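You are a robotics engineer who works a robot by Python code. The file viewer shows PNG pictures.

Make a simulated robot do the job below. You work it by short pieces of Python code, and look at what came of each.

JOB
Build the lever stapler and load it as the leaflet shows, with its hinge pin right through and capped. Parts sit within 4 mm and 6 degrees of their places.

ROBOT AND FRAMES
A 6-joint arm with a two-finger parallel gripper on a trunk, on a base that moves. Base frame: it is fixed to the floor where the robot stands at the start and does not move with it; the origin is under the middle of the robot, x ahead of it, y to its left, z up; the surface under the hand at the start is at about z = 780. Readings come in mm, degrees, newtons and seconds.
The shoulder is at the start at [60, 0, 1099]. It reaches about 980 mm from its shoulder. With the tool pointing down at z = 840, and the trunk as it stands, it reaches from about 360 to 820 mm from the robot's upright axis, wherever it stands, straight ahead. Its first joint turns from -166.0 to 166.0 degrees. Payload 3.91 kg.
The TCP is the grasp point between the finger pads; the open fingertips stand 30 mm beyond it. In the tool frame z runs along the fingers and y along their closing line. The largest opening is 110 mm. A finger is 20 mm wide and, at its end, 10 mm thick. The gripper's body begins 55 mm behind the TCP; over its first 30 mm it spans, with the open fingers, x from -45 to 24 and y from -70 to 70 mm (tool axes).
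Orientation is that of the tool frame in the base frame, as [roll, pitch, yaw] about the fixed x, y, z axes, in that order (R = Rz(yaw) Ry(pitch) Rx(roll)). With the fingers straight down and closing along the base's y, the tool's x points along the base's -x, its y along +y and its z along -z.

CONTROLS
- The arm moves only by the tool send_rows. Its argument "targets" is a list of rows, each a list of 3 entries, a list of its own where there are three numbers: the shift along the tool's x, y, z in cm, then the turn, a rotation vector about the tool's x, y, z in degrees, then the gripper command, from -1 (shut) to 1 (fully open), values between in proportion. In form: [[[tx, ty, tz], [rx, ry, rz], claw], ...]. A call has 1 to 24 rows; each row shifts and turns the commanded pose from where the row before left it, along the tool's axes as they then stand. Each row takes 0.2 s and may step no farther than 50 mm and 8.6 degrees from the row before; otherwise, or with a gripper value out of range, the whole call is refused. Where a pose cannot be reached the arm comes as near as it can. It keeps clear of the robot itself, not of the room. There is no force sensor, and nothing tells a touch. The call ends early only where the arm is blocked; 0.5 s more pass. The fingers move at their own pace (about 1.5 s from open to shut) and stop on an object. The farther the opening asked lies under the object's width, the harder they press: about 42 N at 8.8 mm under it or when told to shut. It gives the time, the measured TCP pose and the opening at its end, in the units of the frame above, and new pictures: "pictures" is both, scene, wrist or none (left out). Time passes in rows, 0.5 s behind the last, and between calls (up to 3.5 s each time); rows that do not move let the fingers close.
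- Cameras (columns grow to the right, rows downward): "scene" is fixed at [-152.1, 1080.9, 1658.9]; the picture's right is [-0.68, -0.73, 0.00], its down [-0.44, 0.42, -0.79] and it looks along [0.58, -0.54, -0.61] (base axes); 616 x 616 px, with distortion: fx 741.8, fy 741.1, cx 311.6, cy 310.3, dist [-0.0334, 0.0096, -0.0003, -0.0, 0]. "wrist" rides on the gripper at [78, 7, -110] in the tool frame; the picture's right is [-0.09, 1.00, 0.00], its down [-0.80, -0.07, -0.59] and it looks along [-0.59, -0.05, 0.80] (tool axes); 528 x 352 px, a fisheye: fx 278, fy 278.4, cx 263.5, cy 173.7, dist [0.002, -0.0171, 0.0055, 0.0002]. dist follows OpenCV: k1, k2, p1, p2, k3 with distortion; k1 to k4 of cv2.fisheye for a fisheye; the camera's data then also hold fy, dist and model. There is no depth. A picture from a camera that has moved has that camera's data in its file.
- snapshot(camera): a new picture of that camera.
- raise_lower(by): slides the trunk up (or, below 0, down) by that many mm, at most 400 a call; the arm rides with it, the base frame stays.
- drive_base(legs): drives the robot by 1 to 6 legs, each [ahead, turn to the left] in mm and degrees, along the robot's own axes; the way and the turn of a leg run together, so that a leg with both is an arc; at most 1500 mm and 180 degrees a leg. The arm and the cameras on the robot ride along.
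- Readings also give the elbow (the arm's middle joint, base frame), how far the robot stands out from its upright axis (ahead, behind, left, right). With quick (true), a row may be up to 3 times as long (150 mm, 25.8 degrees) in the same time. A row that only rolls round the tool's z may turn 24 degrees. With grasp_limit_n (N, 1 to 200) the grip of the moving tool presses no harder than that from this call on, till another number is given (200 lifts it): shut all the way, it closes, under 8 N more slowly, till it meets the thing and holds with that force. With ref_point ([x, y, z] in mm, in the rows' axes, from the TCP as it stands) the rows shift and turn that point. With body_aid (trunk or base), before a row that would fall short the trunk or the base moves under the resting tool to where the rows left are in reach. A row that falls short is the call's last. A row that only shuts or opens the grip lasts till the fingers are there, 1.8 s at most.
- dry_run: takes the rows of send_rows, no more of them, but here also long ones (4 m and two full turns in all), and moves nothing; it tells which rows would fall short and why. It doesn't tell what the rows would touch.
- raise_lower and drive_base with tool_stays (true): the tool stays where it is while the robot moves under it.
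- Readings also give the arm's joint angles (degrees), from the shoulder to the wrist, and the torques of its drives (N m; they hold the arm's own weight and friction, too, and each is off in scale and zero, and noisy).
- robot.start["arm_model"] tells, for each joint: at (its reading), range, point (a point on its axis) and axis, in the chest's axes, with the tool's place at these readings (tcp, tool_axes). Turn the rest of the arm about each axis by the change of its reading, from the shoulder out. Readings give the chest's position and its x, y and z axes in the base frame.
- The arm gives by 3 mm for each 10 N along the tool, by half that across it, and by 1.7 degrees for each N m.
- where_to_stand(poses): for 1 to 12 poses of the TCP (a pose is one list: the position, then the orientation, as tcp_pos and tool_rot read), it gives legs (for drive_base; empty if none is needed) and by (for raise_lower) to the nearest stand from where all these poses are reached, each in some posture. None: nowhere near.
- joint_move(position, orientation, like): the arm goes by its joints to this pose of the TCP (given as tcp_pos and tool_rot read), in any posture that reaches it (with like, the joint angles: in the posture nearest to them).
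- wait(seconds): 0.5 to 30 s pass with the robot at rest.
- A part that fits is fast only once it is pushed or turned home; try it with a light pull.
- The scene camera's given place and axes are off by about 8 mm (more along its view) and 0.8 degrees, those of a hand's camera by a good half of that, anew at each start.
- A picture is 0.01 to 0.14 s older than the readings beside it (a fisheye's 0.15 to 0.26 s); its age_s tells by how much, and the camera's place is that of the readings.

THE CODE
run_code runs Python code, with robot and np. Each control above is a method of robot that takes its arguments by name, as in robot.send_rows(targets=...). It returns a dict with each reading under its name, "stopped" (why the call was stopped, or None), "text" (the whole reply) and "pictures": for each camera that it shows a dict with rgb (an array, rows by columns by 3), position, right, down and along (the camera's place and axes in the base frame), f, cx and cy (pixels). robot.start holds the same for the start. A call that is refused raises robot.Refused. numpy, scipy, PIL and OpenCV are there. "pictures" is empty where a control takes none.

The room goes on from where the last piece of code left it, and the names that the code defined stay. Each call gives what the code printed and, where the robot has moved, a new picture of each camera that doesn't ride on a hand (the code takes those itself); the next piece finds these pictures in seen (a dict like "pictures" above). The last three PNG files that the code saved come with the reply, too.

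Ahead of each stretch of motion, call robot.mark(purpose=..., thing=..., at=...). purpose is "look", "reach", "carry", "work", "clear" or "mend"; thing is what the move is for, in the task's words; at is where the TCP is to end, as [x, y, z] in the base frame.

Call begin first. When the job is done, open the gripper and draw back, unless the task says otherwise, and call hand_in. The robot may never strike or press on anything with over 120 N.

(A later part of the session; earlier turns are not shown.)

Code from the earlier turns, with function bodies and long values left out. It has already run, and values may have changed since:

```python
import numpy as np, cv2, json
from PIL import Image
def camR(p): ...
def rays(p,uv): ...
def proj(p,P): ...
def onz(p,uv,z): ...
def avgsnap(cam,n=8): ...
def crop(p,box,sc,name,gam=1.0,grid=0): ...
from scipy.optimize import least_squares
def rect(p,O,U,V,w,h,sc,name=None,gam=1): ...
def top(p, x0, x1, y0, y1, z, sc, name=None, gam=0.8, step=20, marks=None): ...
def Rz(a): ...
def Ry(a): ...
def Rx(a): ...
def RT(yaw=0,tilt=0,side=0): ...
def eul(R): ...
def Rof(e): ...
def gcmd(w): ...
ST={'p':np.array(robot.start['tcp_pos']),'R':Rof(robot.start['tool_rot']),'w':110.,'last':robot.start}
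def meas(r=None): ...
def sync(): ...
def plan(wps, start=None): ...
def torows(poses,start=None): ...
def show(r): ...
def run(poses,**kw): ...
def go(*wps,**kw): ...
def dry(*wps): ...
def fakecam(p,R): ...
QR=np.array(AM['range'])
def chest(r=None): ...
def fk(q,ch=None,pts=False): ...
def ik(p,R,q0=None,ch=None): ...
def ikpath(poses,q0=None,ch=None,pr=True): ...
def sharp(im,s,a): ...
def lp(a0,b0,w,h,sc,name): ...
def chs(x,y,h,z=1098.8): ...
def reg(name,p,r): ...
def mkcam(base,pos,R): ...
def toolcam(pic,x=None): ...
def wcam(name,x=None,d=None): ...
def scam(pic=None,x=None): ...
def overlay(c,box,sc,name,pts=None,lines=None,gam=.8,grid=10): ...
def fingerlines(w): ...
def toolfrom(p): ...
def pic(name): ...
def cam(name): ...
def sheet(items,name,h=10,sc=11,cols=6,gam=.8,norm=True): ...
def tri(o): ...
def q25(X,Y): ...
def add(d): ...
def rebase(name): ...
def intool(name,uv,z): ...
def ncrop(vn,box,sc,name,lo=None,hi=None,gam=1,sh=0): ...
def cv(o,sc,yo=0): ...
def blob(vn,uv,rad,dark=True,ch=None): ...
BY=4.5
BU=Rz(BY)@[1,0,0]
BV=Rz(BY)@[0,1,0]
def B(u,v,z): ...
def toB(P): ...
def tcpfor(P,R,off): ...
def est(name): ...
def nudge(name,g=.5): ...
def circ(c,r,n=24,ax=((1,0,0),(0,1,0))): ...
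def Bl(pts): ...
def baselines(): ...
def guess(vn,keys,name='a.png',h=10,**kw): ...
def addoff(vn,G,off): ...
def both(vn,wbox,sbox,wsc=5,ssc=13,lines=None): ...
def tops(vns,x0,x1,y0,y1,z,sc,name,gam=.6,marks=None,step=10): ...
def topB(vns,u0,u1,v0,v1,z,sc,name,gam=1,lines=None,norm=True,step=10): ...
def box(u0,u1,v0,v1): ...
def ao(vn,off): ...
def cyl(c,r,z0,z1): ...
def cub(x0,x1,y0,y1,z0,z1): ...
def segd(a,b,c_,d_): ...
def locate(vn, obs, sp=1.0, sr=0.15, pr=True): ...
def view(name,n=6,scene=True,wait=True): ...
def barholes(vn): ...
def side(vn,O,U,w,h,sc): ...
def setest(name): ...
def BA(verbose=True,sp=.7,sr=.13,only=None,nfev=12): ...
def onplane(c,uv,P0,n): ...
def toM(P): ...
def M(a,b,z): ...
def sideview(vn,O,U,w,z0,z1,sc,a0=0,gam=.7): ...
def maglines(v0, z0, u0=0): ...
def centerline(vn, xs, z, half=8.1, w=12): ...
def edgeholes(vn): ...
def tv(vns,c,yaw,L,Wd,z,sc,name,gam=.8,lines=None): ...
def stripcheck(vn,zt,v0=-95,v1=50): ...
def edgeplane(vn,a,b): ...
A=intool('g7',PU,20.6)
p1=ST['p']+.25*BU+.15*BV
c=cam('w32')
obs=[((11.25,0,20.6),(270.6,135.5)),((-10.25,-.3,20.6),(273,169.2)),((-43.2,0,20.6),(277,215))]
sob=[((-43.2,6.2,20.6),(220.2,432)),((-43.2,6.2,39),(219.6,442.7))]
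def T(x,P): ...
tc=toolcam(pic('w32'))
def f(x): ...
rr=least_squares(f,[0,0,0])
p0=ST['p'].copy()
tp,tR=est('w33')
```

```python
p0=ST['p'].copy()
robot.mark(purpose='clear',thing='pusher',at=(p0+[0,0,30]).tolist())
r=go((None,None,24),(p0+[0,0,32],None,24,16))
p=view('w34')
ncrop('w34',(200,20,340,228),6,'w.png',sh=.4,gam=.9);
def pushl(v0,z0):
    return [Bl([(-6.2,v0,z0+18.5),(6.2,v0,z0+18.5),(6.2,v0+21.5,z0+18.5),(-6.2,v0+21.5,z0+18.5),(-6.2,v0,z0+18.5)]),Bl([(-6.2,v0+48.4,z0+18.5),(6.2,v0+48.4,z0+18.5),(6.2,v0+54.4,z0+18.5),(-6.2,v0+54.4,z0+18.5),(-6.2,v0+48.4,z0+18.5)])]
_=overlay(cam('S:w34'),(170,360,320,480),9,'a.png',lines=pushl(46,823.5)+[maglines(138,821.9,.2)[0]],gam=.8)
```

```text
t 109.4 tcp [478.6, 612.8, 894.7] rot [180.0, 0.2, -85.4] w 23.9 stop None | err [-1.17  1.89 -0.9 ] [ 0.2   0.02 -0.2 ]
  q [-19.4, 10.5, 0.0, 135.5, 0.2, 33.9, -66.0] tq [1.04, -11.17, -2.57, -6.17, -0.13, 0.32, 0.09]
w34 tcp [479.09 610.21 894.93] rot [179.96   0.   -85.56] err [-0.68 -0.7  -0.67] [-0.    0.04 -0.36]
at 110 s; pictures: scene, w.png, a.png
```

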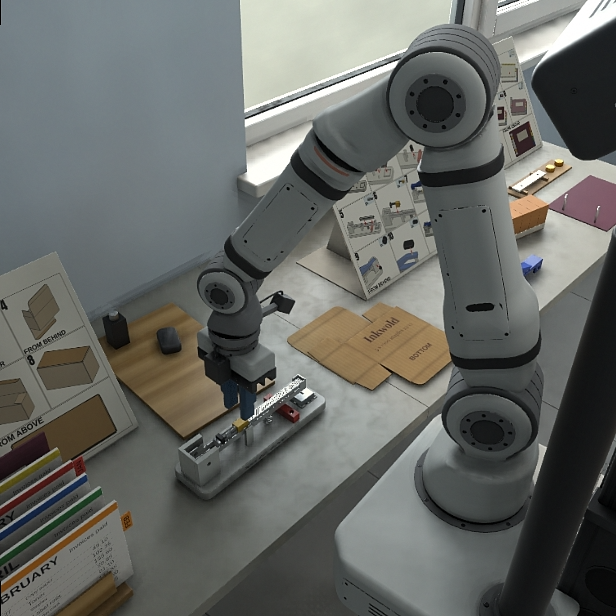

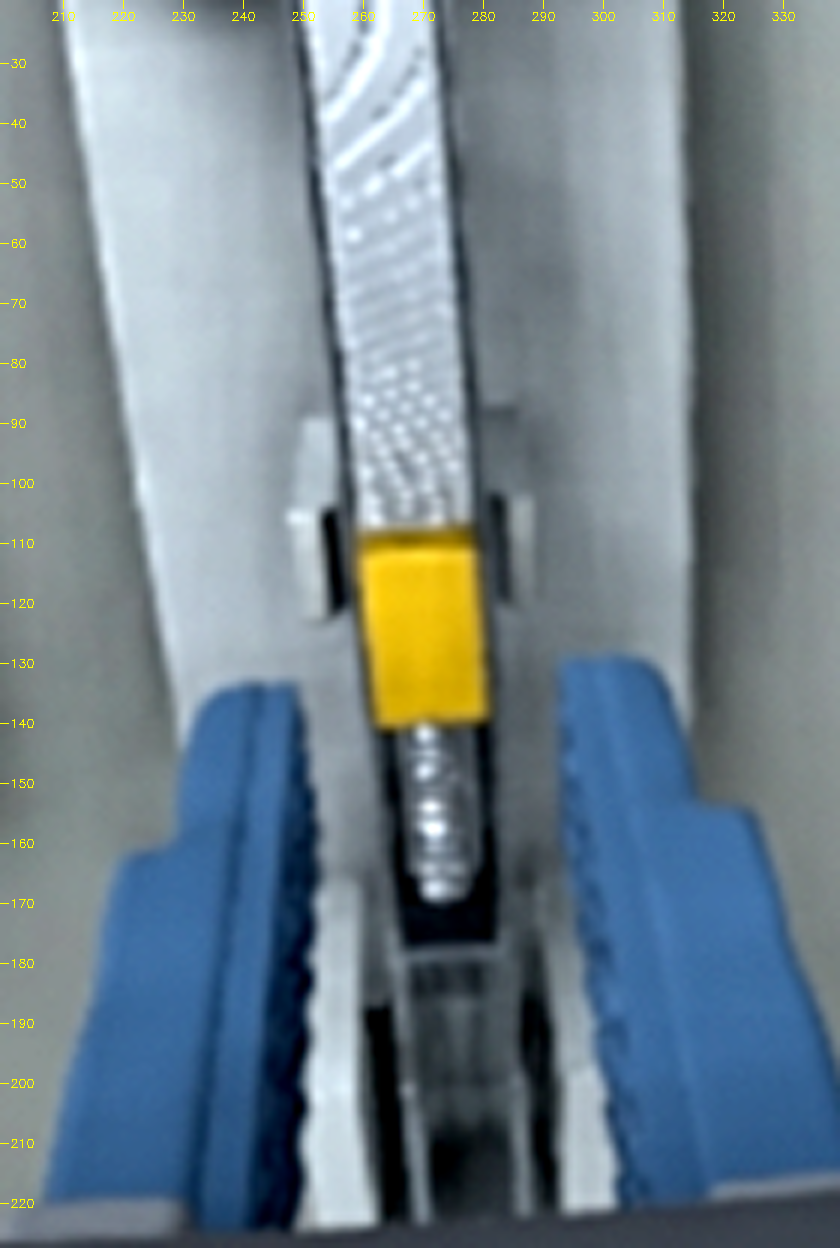

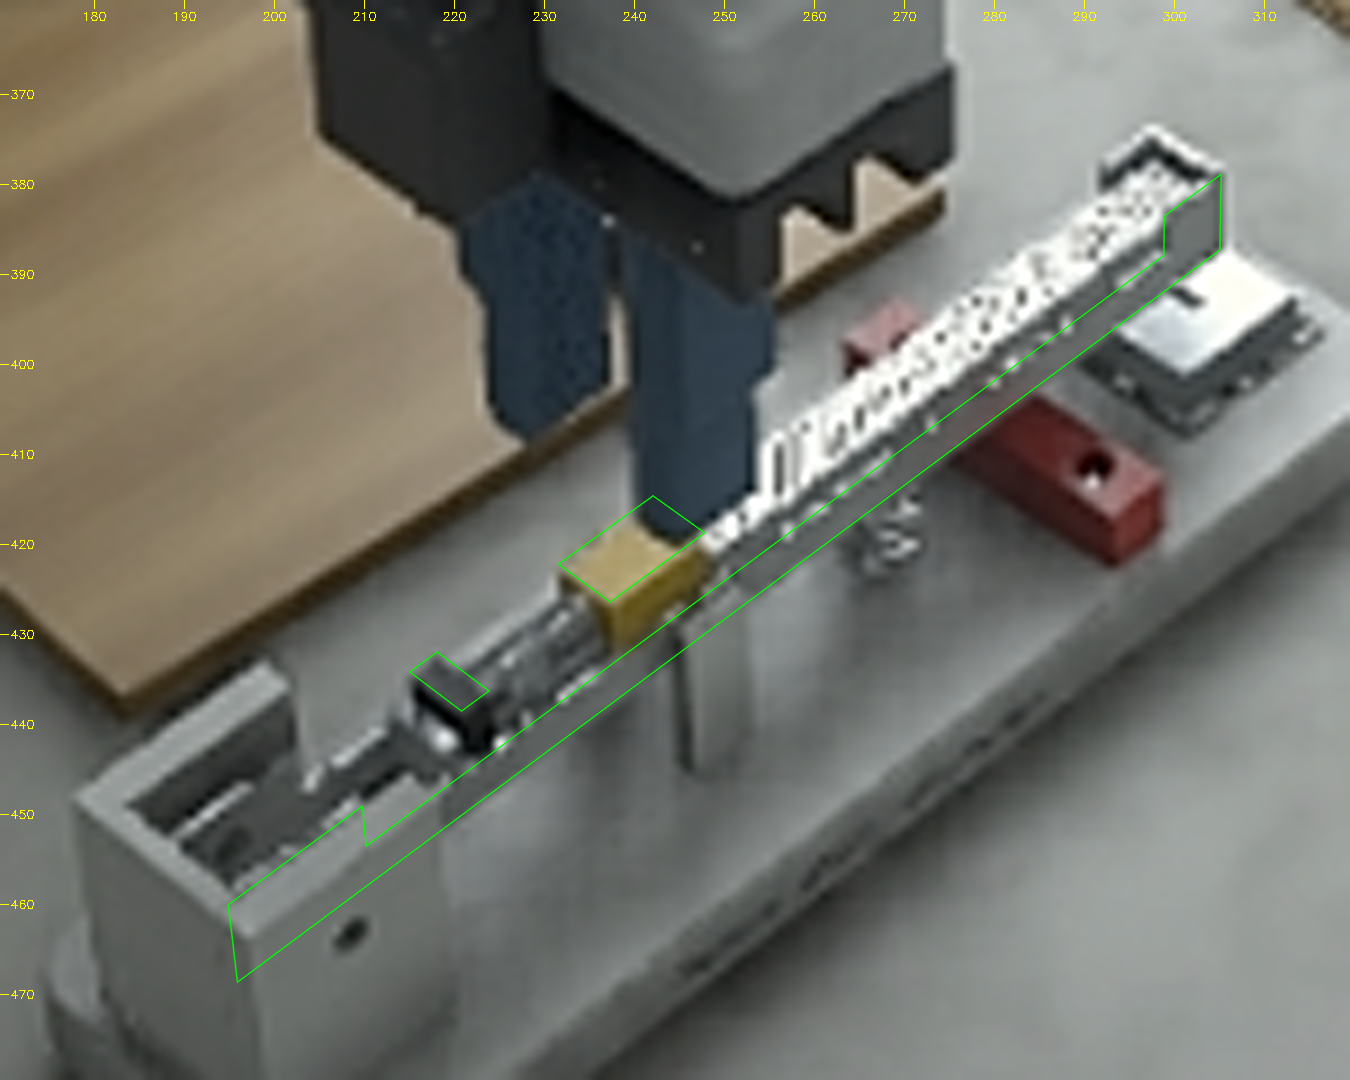

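```python
ncrop('w0',(160,0,350,60),8,'a.png',sh=.4,gam=.8)
ncrop('S',(462,248,552,324),16,'b.png',lo=0,hi=200,sh=.3,gam=.6);
```

```text
at 110 s; pictures: a.png, b.png
```

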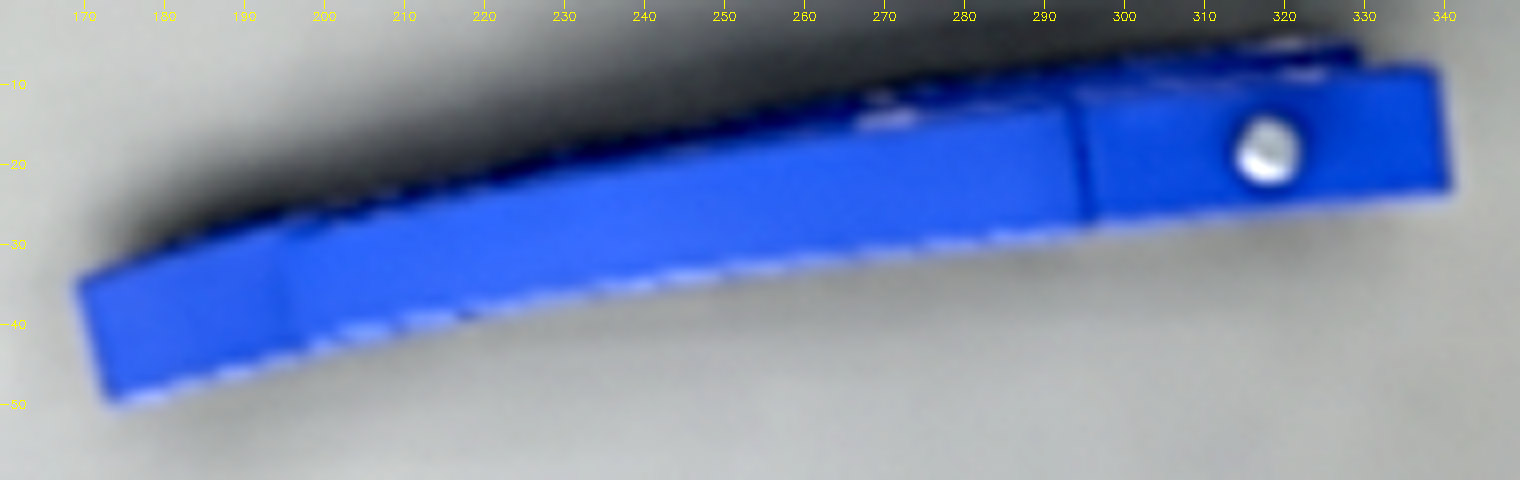

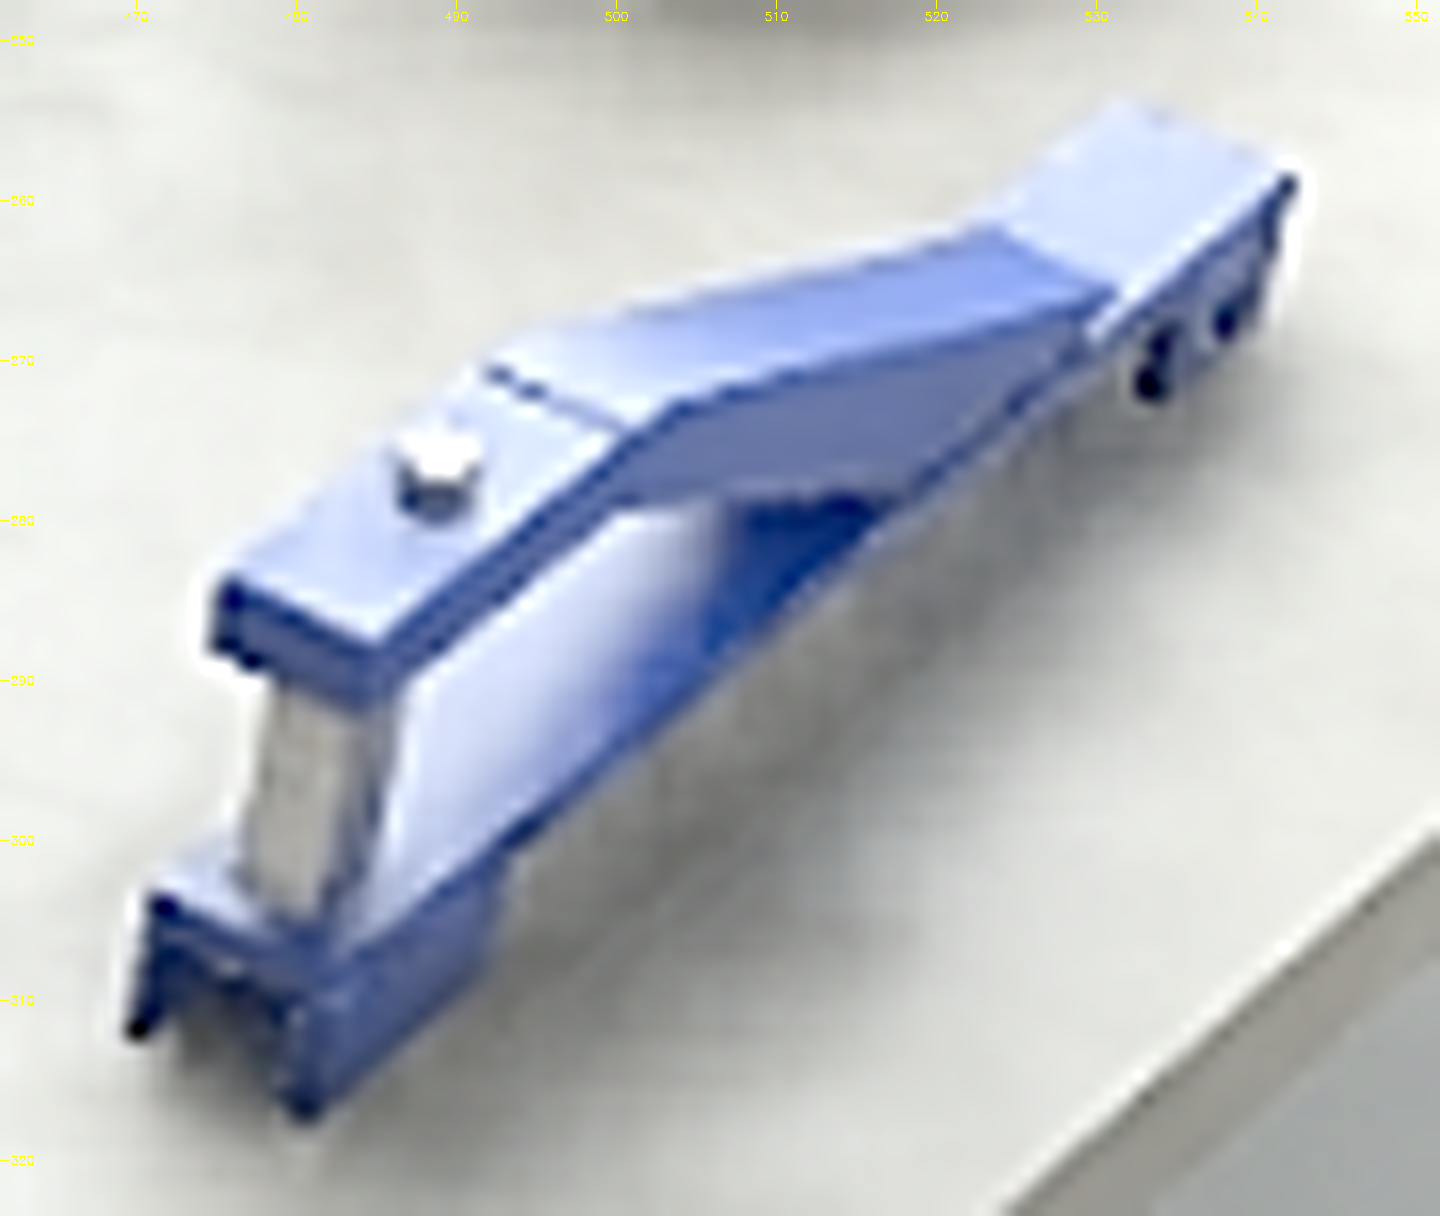

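```python
LVO={'Lpeg':{'w0':(318,18.6),'S':(488.9,275.8)},'LFn':{'w0':(339.5,7.4),'S':(485,287.6)},'LFf':{'w0':(341.3,23.5),'S':(475.6,283.1)},
'LRn':{'w0':(168.7,34.6),'S':(542.7,258.2)},'LRf':{'w0':(172.9,50.3),'S':(532,253.3)},'LSn':{'w0':(293.2,11.8),'S':(501,274.5)},'LSf':{'w0':(295.8,28),'S':(491.7,270.3)}}
for k,o in LVO.items():
    P=tri(o); print(k,P,[(proj(cam(v),P)[0]-uv).round(1) for v,uv in o.items()])
LP={k:tri(o) for k,o in LVO.items()}
Lr=(LP['LRn']+LP['LRf'])/2; Lf=(LP['LFn']+LP['LFf'])/2; d=Lf-Lr; LY=np.degrees(np.arctan2(d[1],d[0])); print(Lr,Lf,LY,np.hypot(*d[:2]))
LUv=Rz(LY)@[1,0,0]; LVv=Rz(LY)@[0,1,0]
Image.fromarray(np.vstack([sideview('S',Lr+LVv*12.5,LUv,260,770,860,6,-15,.6)])).save('a.png')
```

```text
Lpeg [443.24  42.33 857.88] [array([-0.2, -0.4]), array([-0.3, -0.1])]
LFn [429.41  71.43 851.98] [array([-0.1, -0.1]), array([-0.1, -0. ])]
LFf [450.2   72.99 852.05] [array([-0.2, -0.4]), array([-0.3, -0.1])]
LRn [ 445.56 -162.31  805.44] [array([-0.6, -0.6]), array([-0.7, -0.1])]
LRf [ 470.41 -160.15  806.38] [array([-0.5, -0.6]), array([-0.6, -0.1])]
LSn [434.36  13.44 851.81] [array([-0., -0.]), array([-0., -0.])]
LSf [455.09  15.11 851.72] [array([-0.2, -0.3]), array([-0.2, -0.1])]
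[ 457.99 -161.23  805.91] [439.81  72.21 852.01] 94.45315012925194 234.147554072225
at 110 s; pictures: a.png
```

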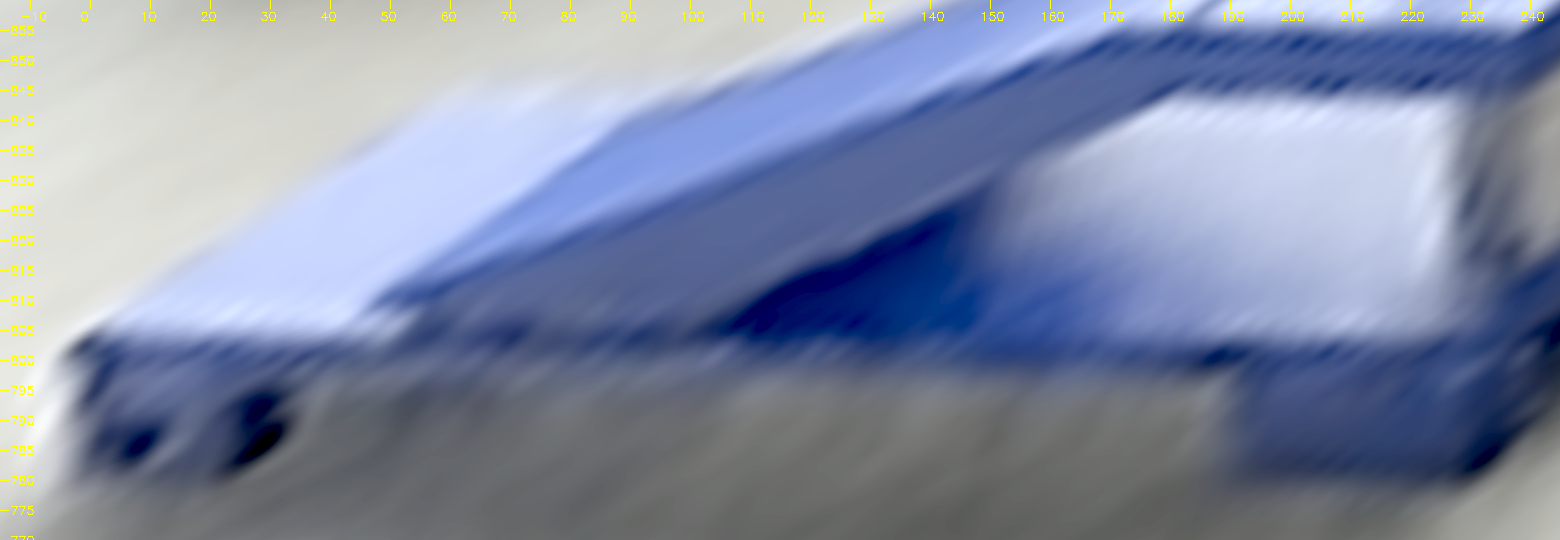

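```python
def Lp(a,b,z): return Lr*[1,1,0]+LUv*a+LVv*b+[0,0,z]
gl=Lp(135,0,845); print(gl)
wp=[((490,540,925),RT(80),45,40),((480,250,950),RT(5),45,40),(gl+[5,40,95],RT(LY-172),45,40),(gl+[0,0,72],RT(LY-180),45,20)]
q=ikpath(plan(wp)[::4],pr=True)
robot.mark(purpose='reach',thing='lever',at=gl.tolist())
r=go(*wp)
p=view('w35'); crop(p,(0,0,528,352),2.5,'w.png',.8,20)
tv(['w35'],Lp(117,0,0),LY,260,44,852,6,'a.png',lines=[box(50,117,-10.5,10.5)]); a=np.array(Image.open('a.png'))
tv(['w35'],Lp(117,0,0),LY,260,44,805,6,'a.png',lines=[box(-117,117,-12.5,12.5)]); b=np.array(Image.open('a.png'))
Image.fromarray(np.vstack([a,b])).save('a.png')
```

```text
[447.51 -26.64 845.  ]
[484.88 575.46 910.3 ] [-13.   7.   0. 137.   0.  36. -65.] 0.0
[487.  453.  932.5] [  8.   2.   0. 139.  -0.  40. -56.] 0.0
[483.  337.  942.5] [ 29.   2.   0. 136.  -0.  42. -47.] 0.0
[477.25 226.34 949.  ] [ 45.   7.   0. 128.  -0.  44. -33.] 0.0
[466.25 131.68 945.  ] [ 56.  14.   0. 119.  -0.  46. -11.] 0.0
[455.25  37.03 941.  ] [ 65.  23.   0. 107.  -0.  50.  14.] 0.0
[447.51 -26.64 917.  ] [69. 30.  0. 99. -0. 51. 26.] 0.0
t 115.2 tcp [446.0, -14.1, 923.0] rot [-180.0, 0.0, 97.0] w 45.2 stop None | err [-3.17 -0.8  -1.67] [-0.    0.   -0.12]
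  q [68.4, 28.4, 0.0, 100.9, 0.0, 50.7, 24.0] tq [0.79, -19.67, -2.31, -7.55, -0.12, 0.26, 0.14]
t 115.9 tcp [444.2, -27.0, 914.9] rot [179.9, 0.0, 94.3] w 45.2 stop None | err [-3.31 -0.36 -2.1 ] [ 0.01 -0.1  -0.15]
  q [69.4, 30.3, 0.0, 99.1, 0.0, 50.6, 25.6] tq [0.4, -20.25, -2.36, -7.87, -0.21, 0.17, 0.1]
w35 tcp [444.51 -25.96 915.13] rot [179.95  -0.07  94.28] err [-3.    0.67 -1.87] [ 0.08 -0.05 -0.18]
at 116 s; pictures: scene, w.png, a.png
```

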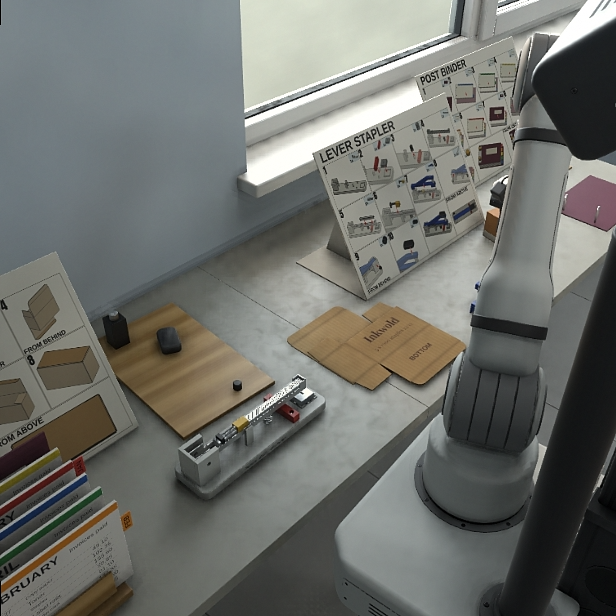

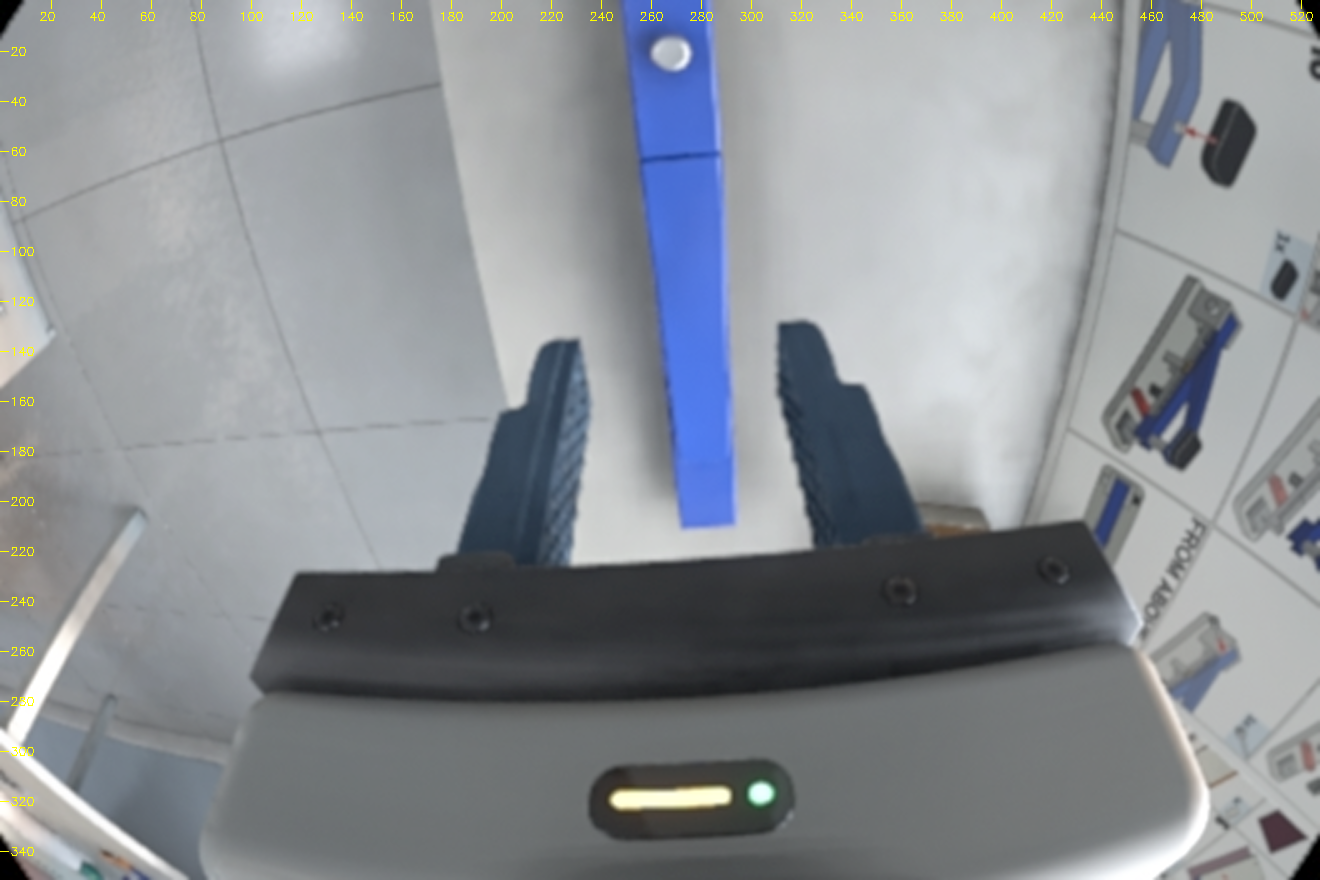

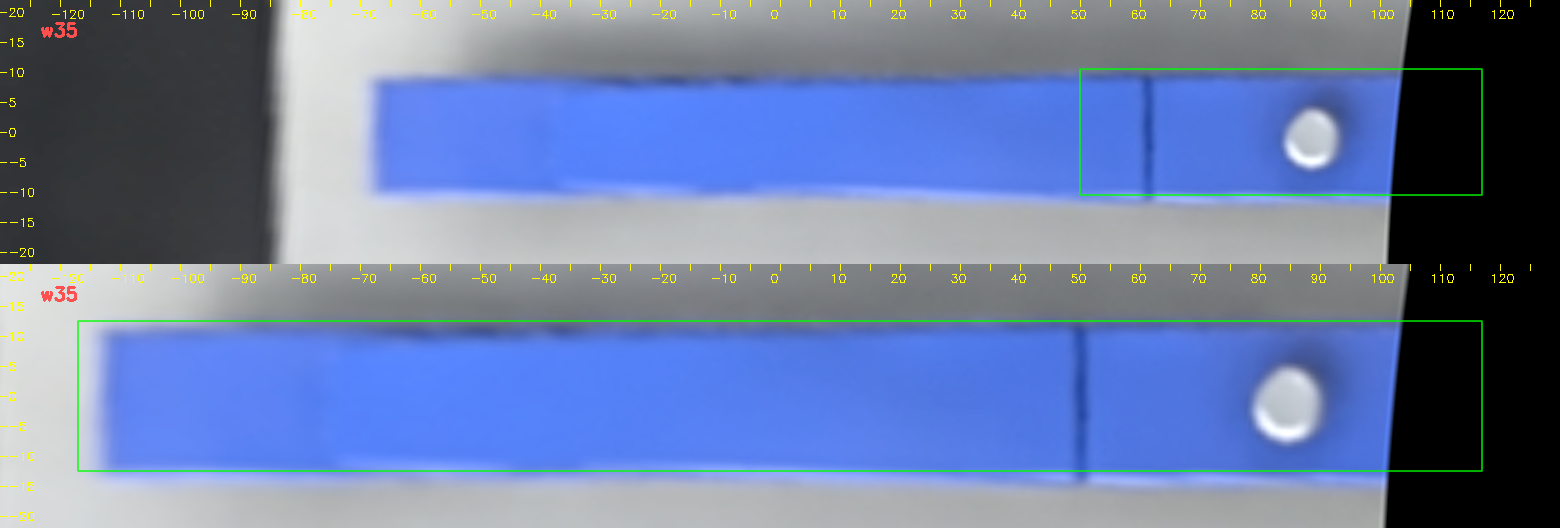

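```python
crop(pic('w35'),(0,0,528,352),2.5,'a.png',.8,20)
crop(pic('S'),(0,0,616,616),2,'b.png',.8,50)
crop(pic('S:w35'),(0,0,616,616),2,'c.png',.8,50)
```

```text
at 116 s; pictures: a.png, b.png, c.png
```

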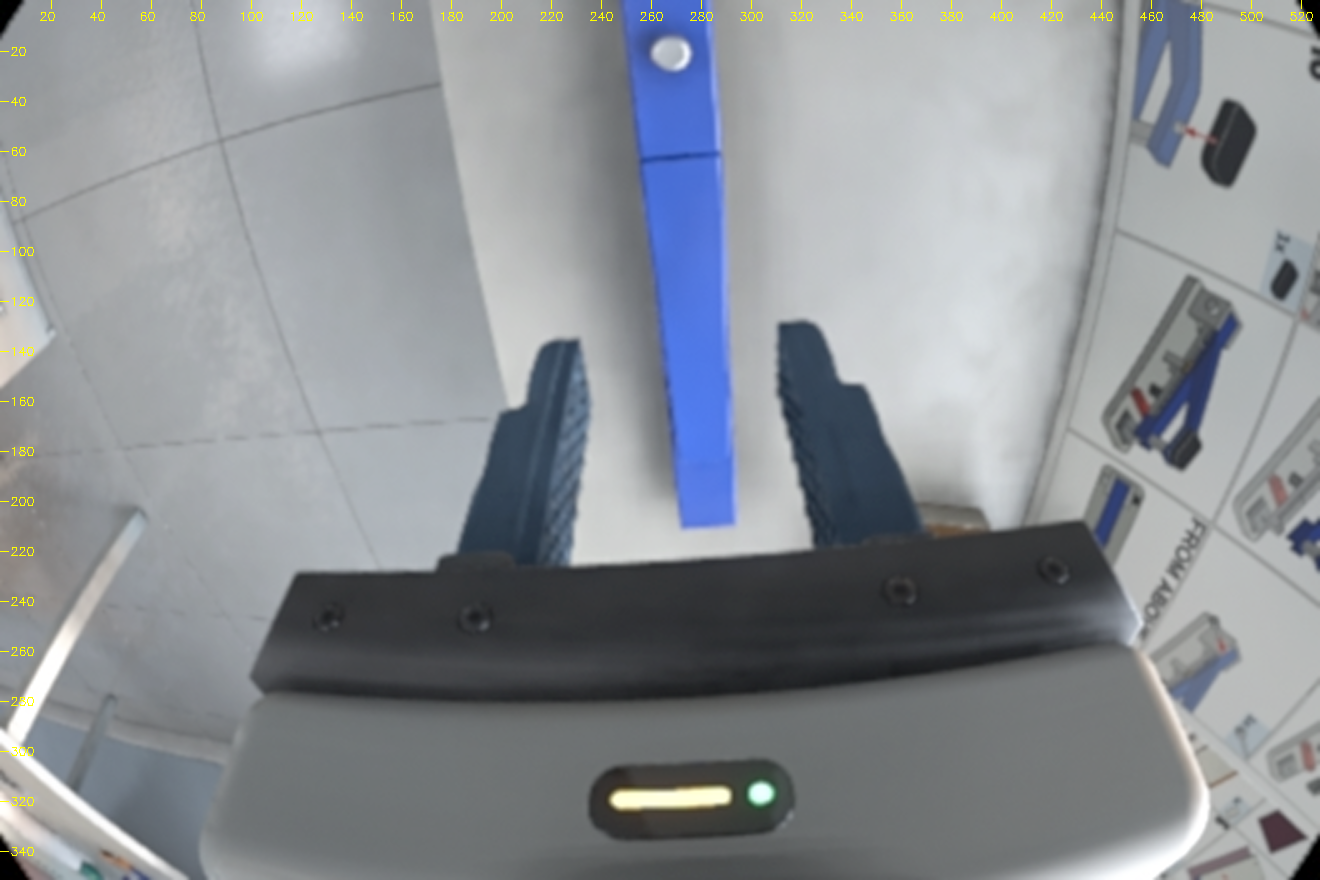

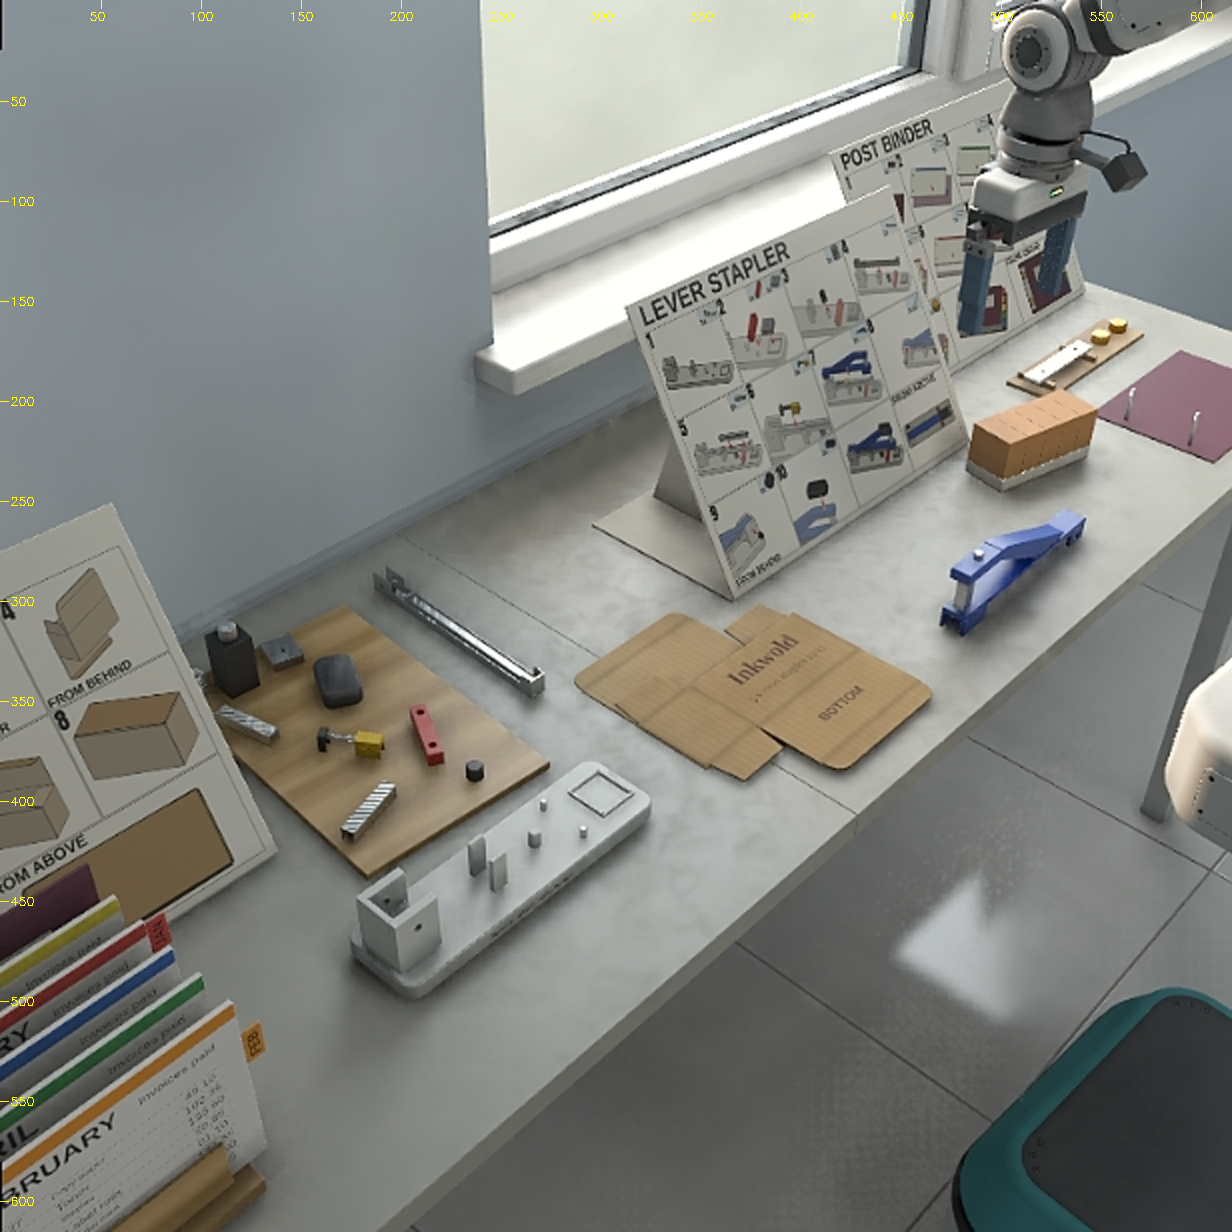

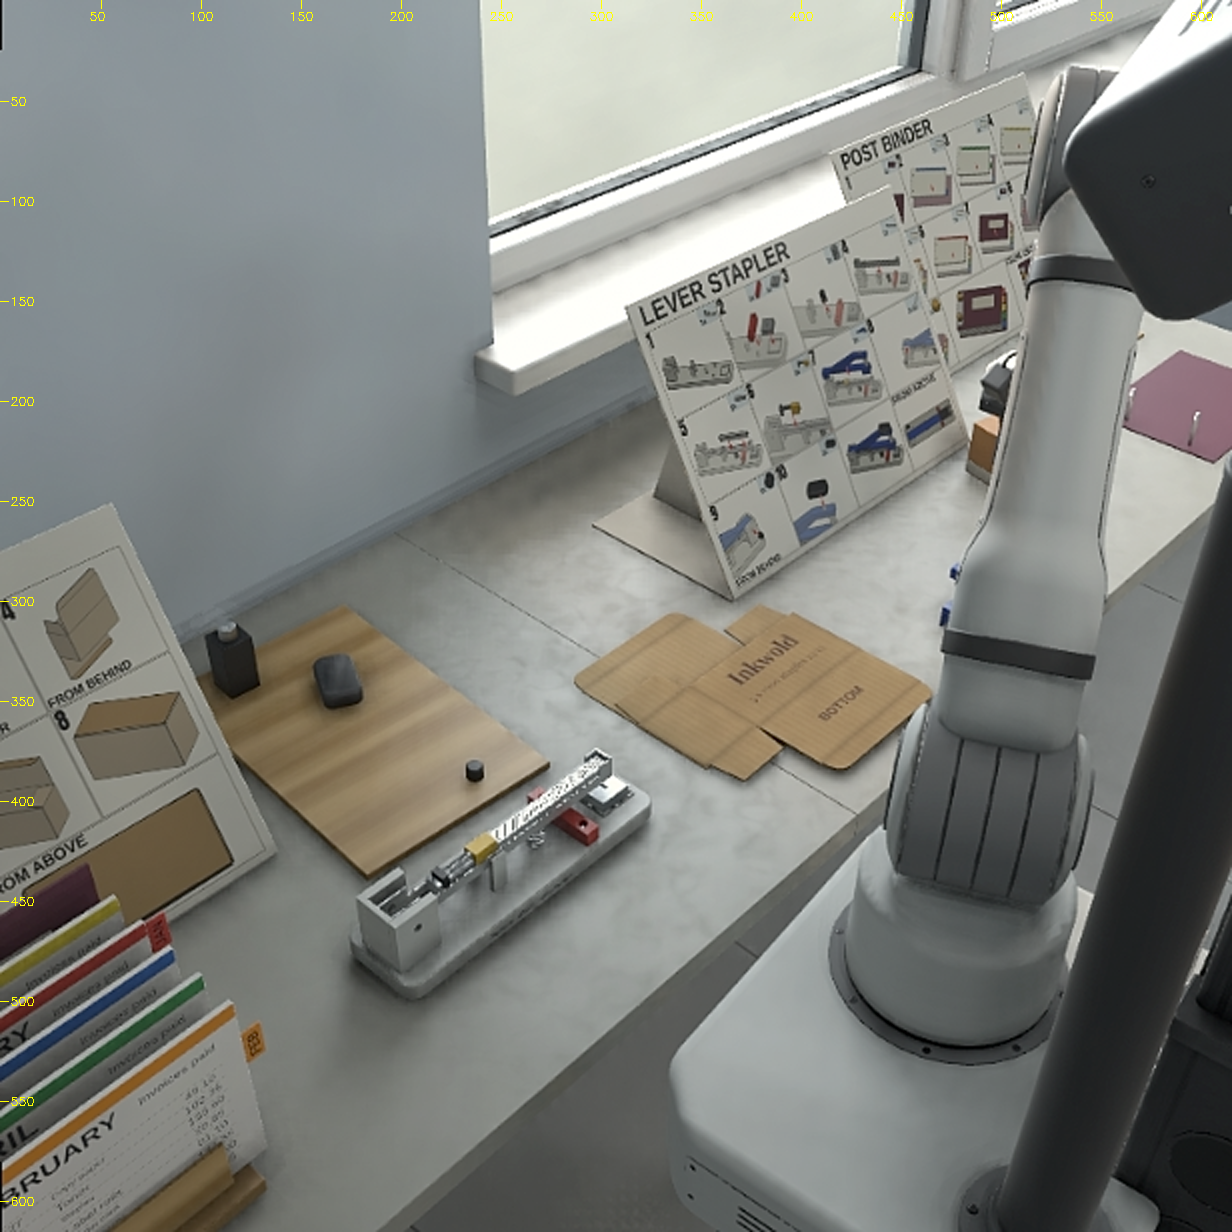

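```python
ncrop('S',(460,245,555,330),12,'a.png',gam=.7,sh=.8)
im=sideview('S',Lp(0,12,0),LUv,250,775,865,6,-10)
Image.fromarray(im).save('b.png')
print(LUv,LVv,Lr)
print(ST['last']['joint angles'], QR)
gl=Lp(135,-1,845); Rl=RT(LY-180)
print(gl)
# final placing: lever a -> v = 138+12 - a
pf=B(0.15,150-135,845+45); print(pf)
ps=plan([(gl,Rl,45),(gl+[0,0,110],None,None),(pf+[0,0,60],RT(0),None),(pf+[0,0,40],RT(BY+90),None)])
q=ikpath(ps[::2])
```

```text
[-0.08  1.    0.  ] [-1.   -0.08  0.  ] [ 457.99 -161.23  805.91]
[69.3, 30.3, 0.0, 99.1, 0.0, 50.6, 25.6] [[-164.  164.]
 [ -84.  118.]
 [   0.    0.]
 [   2.  147.]
 [-164.  164.]
 [-115.  115.]
 [-172.  172.]]
[448.5  -26.56 845.  ]
[482.67 570.17 890.  ]
[448.  -26.6 881. ] [ 69.  33.   0. 100.  -0.  47.  26.] 0.0
[448.5  -26.56 881.67] [ 69.  33.   0. 100.  -0.  47.  26.] 0.0
[448.5  -26.56 955.  ] [69. 28.  0. 97. -0. 56. 26.] 0.0
[453.38  58.69 954.29] [ 63.  19.   0. 110.  -0.  51.  19.] 0.0
[458.27 143.93 953.57] [ 56.  12.   0. 121.  -0.  47.  14.] 0.0
[463.15 229.18 952.86] [ 46.   5.   0. 130.  -0.  45.  12.] 0.0
[468.03 314.43 952.14] [ 33.   0.   0. 136.  -0.  43.  13.] 0.0
[472.91 399.67 951.43] [ 18.  -2.   0. 139.  -0.  43.  16.] 0.0
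[477.79 484.92 950.71] [  2.  -2.   0. 139.  -0.  43.  20.] 0.0
[482.67 570.17 950.  ] [-13.   2.   0. 135.   0.  43.  22.] 0.0
[482.67 570.17 946.67] [-13.   2.   0. 135.   0.  43.   6.] 0.0
[482.67 570.17 943.33] [-13.   3.   0. 135.   0.  42. -10.] 0.0
[482.67 570.17 940.  ] [-13.   3.   0. 135.   0.  41. -25.] 0.0
[482.67 570.17 936.67] [-13.   4.   0. 136.   0.  41. -41.] 0.0
[482.67 570.17 933.33] [-13.   4.   0. 136.   0.  40. -57.] 0.0
[482.67 570.17 930.  ] [-13.   4.   0. 136.   0.  40. -73.] 0.0
at 116 s; pictures: a.png, b.png
```

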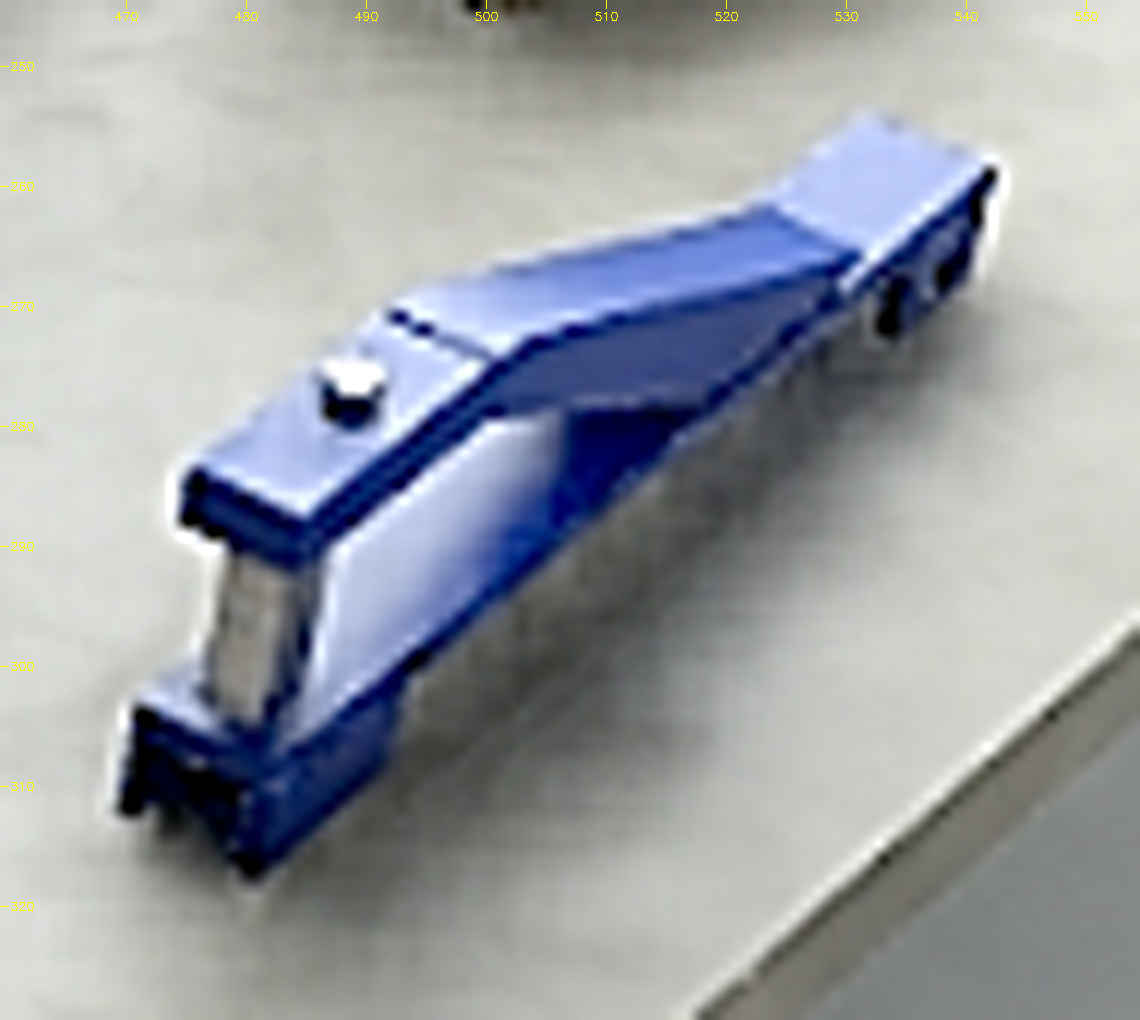

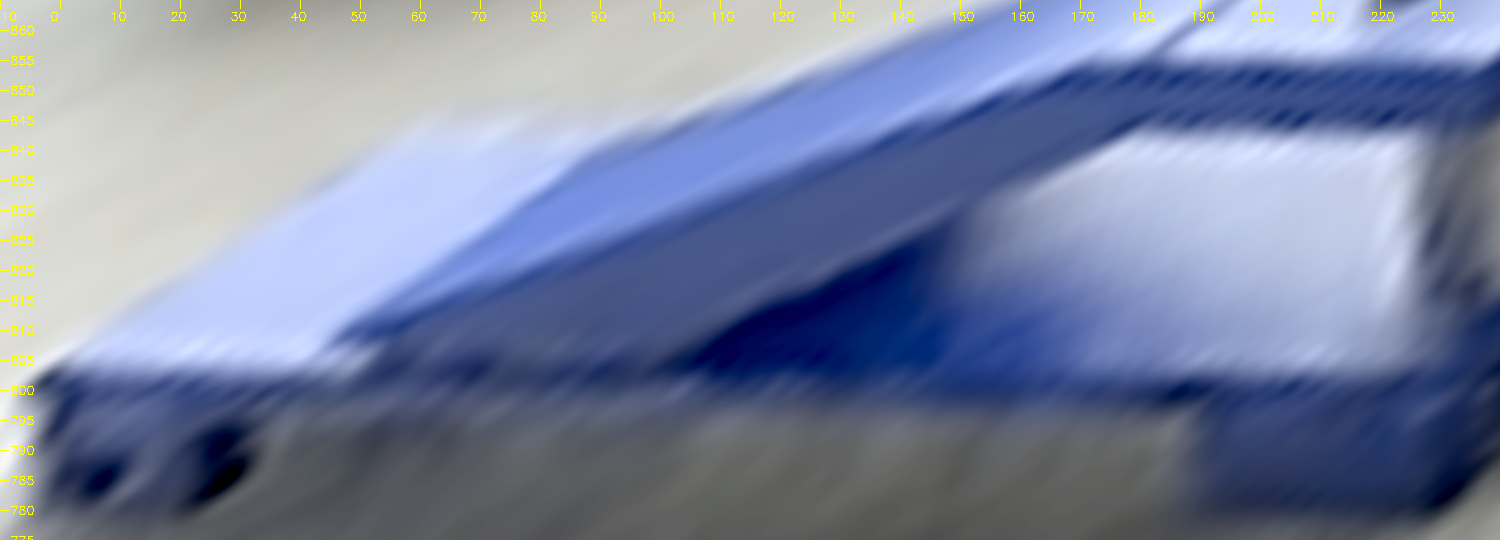

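```python
nudge('w35',.8)
print(ST['p'])
gl=Lp(135,-1,843); Rl=RT(LY-180)
robot.mark(purpose='reach',thing='lever',at=[float(x) for x in gl])
go((gl+[0,0,25],Rl,38,45),(gl,Rl,38,25))
go((None,None,0),grasp_limit_n=40)
view('g8')
crop(pic('g8'),(0,0,528,352),2.5,'a.png',.8,20)
```

```text
[444.98 -26.43 915.53]
t 117.5 tcp [448.0, -26.8, 841.2] rot [179.9, -0.1, 94.4] w 37.5 stop None | err [-0.5  -0.24 -1.8 ] [ 0.11 -0.09 -0.05]
  q [69.0, 37.0, 0.0, 101.1, 0.0, 42.0, 25.9] tq [0.47, -21.11, -2.32, -6.97, -0.07, 0.17, 0.16]
t 118.2 tcp [448.2, -27.1, 840.9] rot [179.9, -0.1, 94.4] w 21.5 stop None | err [-0.3  -0.54 -2.1 ] [ 0.11 -0.09 -0.05]
  q [69.1, 37.0, 0.0, 101.2, 0.1, 41.9, 25.8] tq [0.83, -21.81, -2.39, -6.46, -0.06, 0.32, 0.06]
g8 tcp [447.76 -26.85 841.88] rot [179.9   -0.18  94.25] err [-0.74 -0.29 -1.12] [ 0.19 -0.09 -0.2 ]
at 119 s; pictures: scene, a.png
```

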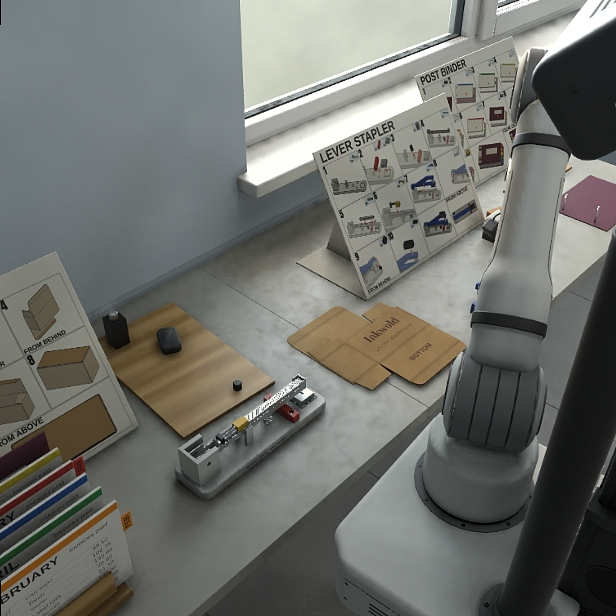

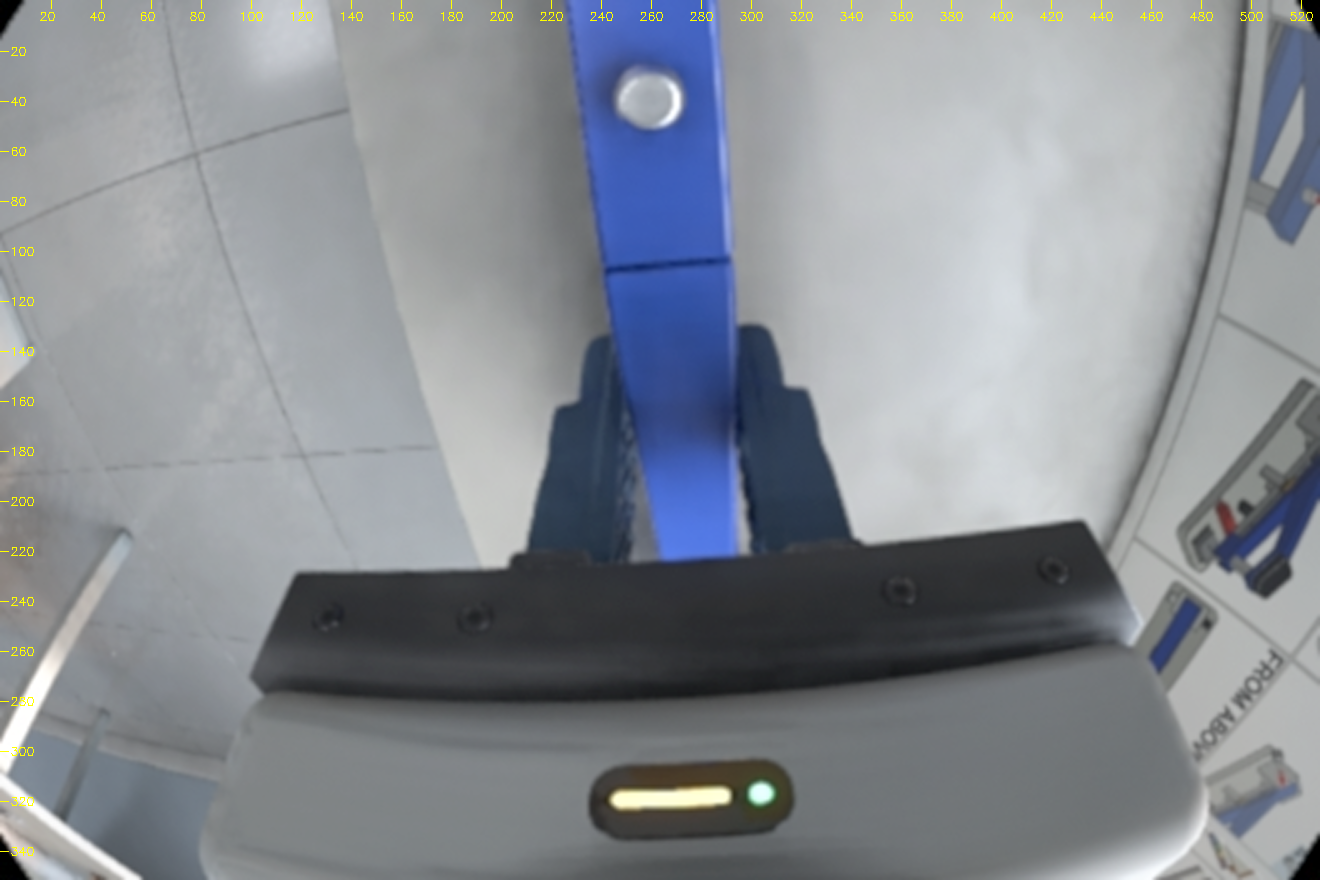

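```python
ph=B(0.15,14,926); Rf=RT(BY+90)
robot.mark(purpose='carry',thing='lever',at=[float(x) for x in B(0.15,14,886)])
p0=ST['p'].copy(); N=22
ps=plan([(p0+[0,0,35],None,None,20)])
a0=LY-180; a1=BY+90
pa=p0+[0,0,35]
for i in range(1,N+1):
    s=i/N
    sxy=np.clip((s-.04)/.9,0,1); sxy=.5*sxy+.5*(3*sxy**2-2*sxy**3)
    z=pa[2]+(955-pa[2])*min(1,s/.16) if s<.8 else 955+(ph[2]-955)*((s-.8)/.2)**1.5
    p=pa+(ph-pa)*sxy; p[2]=z
    ps.append((p,RT(a0+(a1-a0)*s),0))
prev=p0
for p,R,w in ps:
    rear=p-R@np.array([135,0,0]); print(p.round(0),rear.round(0),round(np.linalg.norm(p-prev),1)); prev=p
print(robot.dry_run(targets=torows(ps))['text'])
PS=ps
```

```text
[449. -27. 860.] [ 459. -161.  860.] 17.5
[449. -27. 878.] [ 459. -161.  878.] 17.5
[449. -25. 900.] [ 478. -156.  900.] 22.0
[450.  -7. 922.] [ 498. -133.  922.] 28.2
[451.  15. 944.] [ 516. -103.  944.] 30.9
[452.  40. 955.] [534. -67. 955.] 27.9
[454.  69. 955.] [550. -26. 955.] 28.6
[456. 100. 955.] [564.  20. 955.] 31.2
[458. 133. 955.] [577.  69. 955.] 33.4
[460. 168. 955.] [587. 122. 955.] 35.2
[462. 205. 955.] [594. 177. 955.] 36.5
[464. 242. 955.] [599. 233. 955.] 37.3
[466. 280. 955.] [601. 290. 955.] 37.6
[468. 317. 955.] [600. 347. 955.] 37.5
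[470. 354. 955.] [597. 402. 955.] 37.0
[472. 390. 955.] [590. 455. 955.] 35.9
[474. 424. 955.] [582. 506. 955.] 34.5
[476. 457. 955.] [571. 553. 955.] 32.5
[478. 487. 955.] [558. 595. 955.] 30.1
[480. 514. 954.] [543. 633. 954.] 27.2
[481. 538. 950.] [527. 665. 950.] 24.3
[482. 558. 943.] [510. 690. 943.] 21.1
[483. 569. 935.] [491. 704. 935.] 13.8
[483. 569. 926.] [472. 704. 926.] 9.3
every row is in reach
at 119 s; pictures: scene
```

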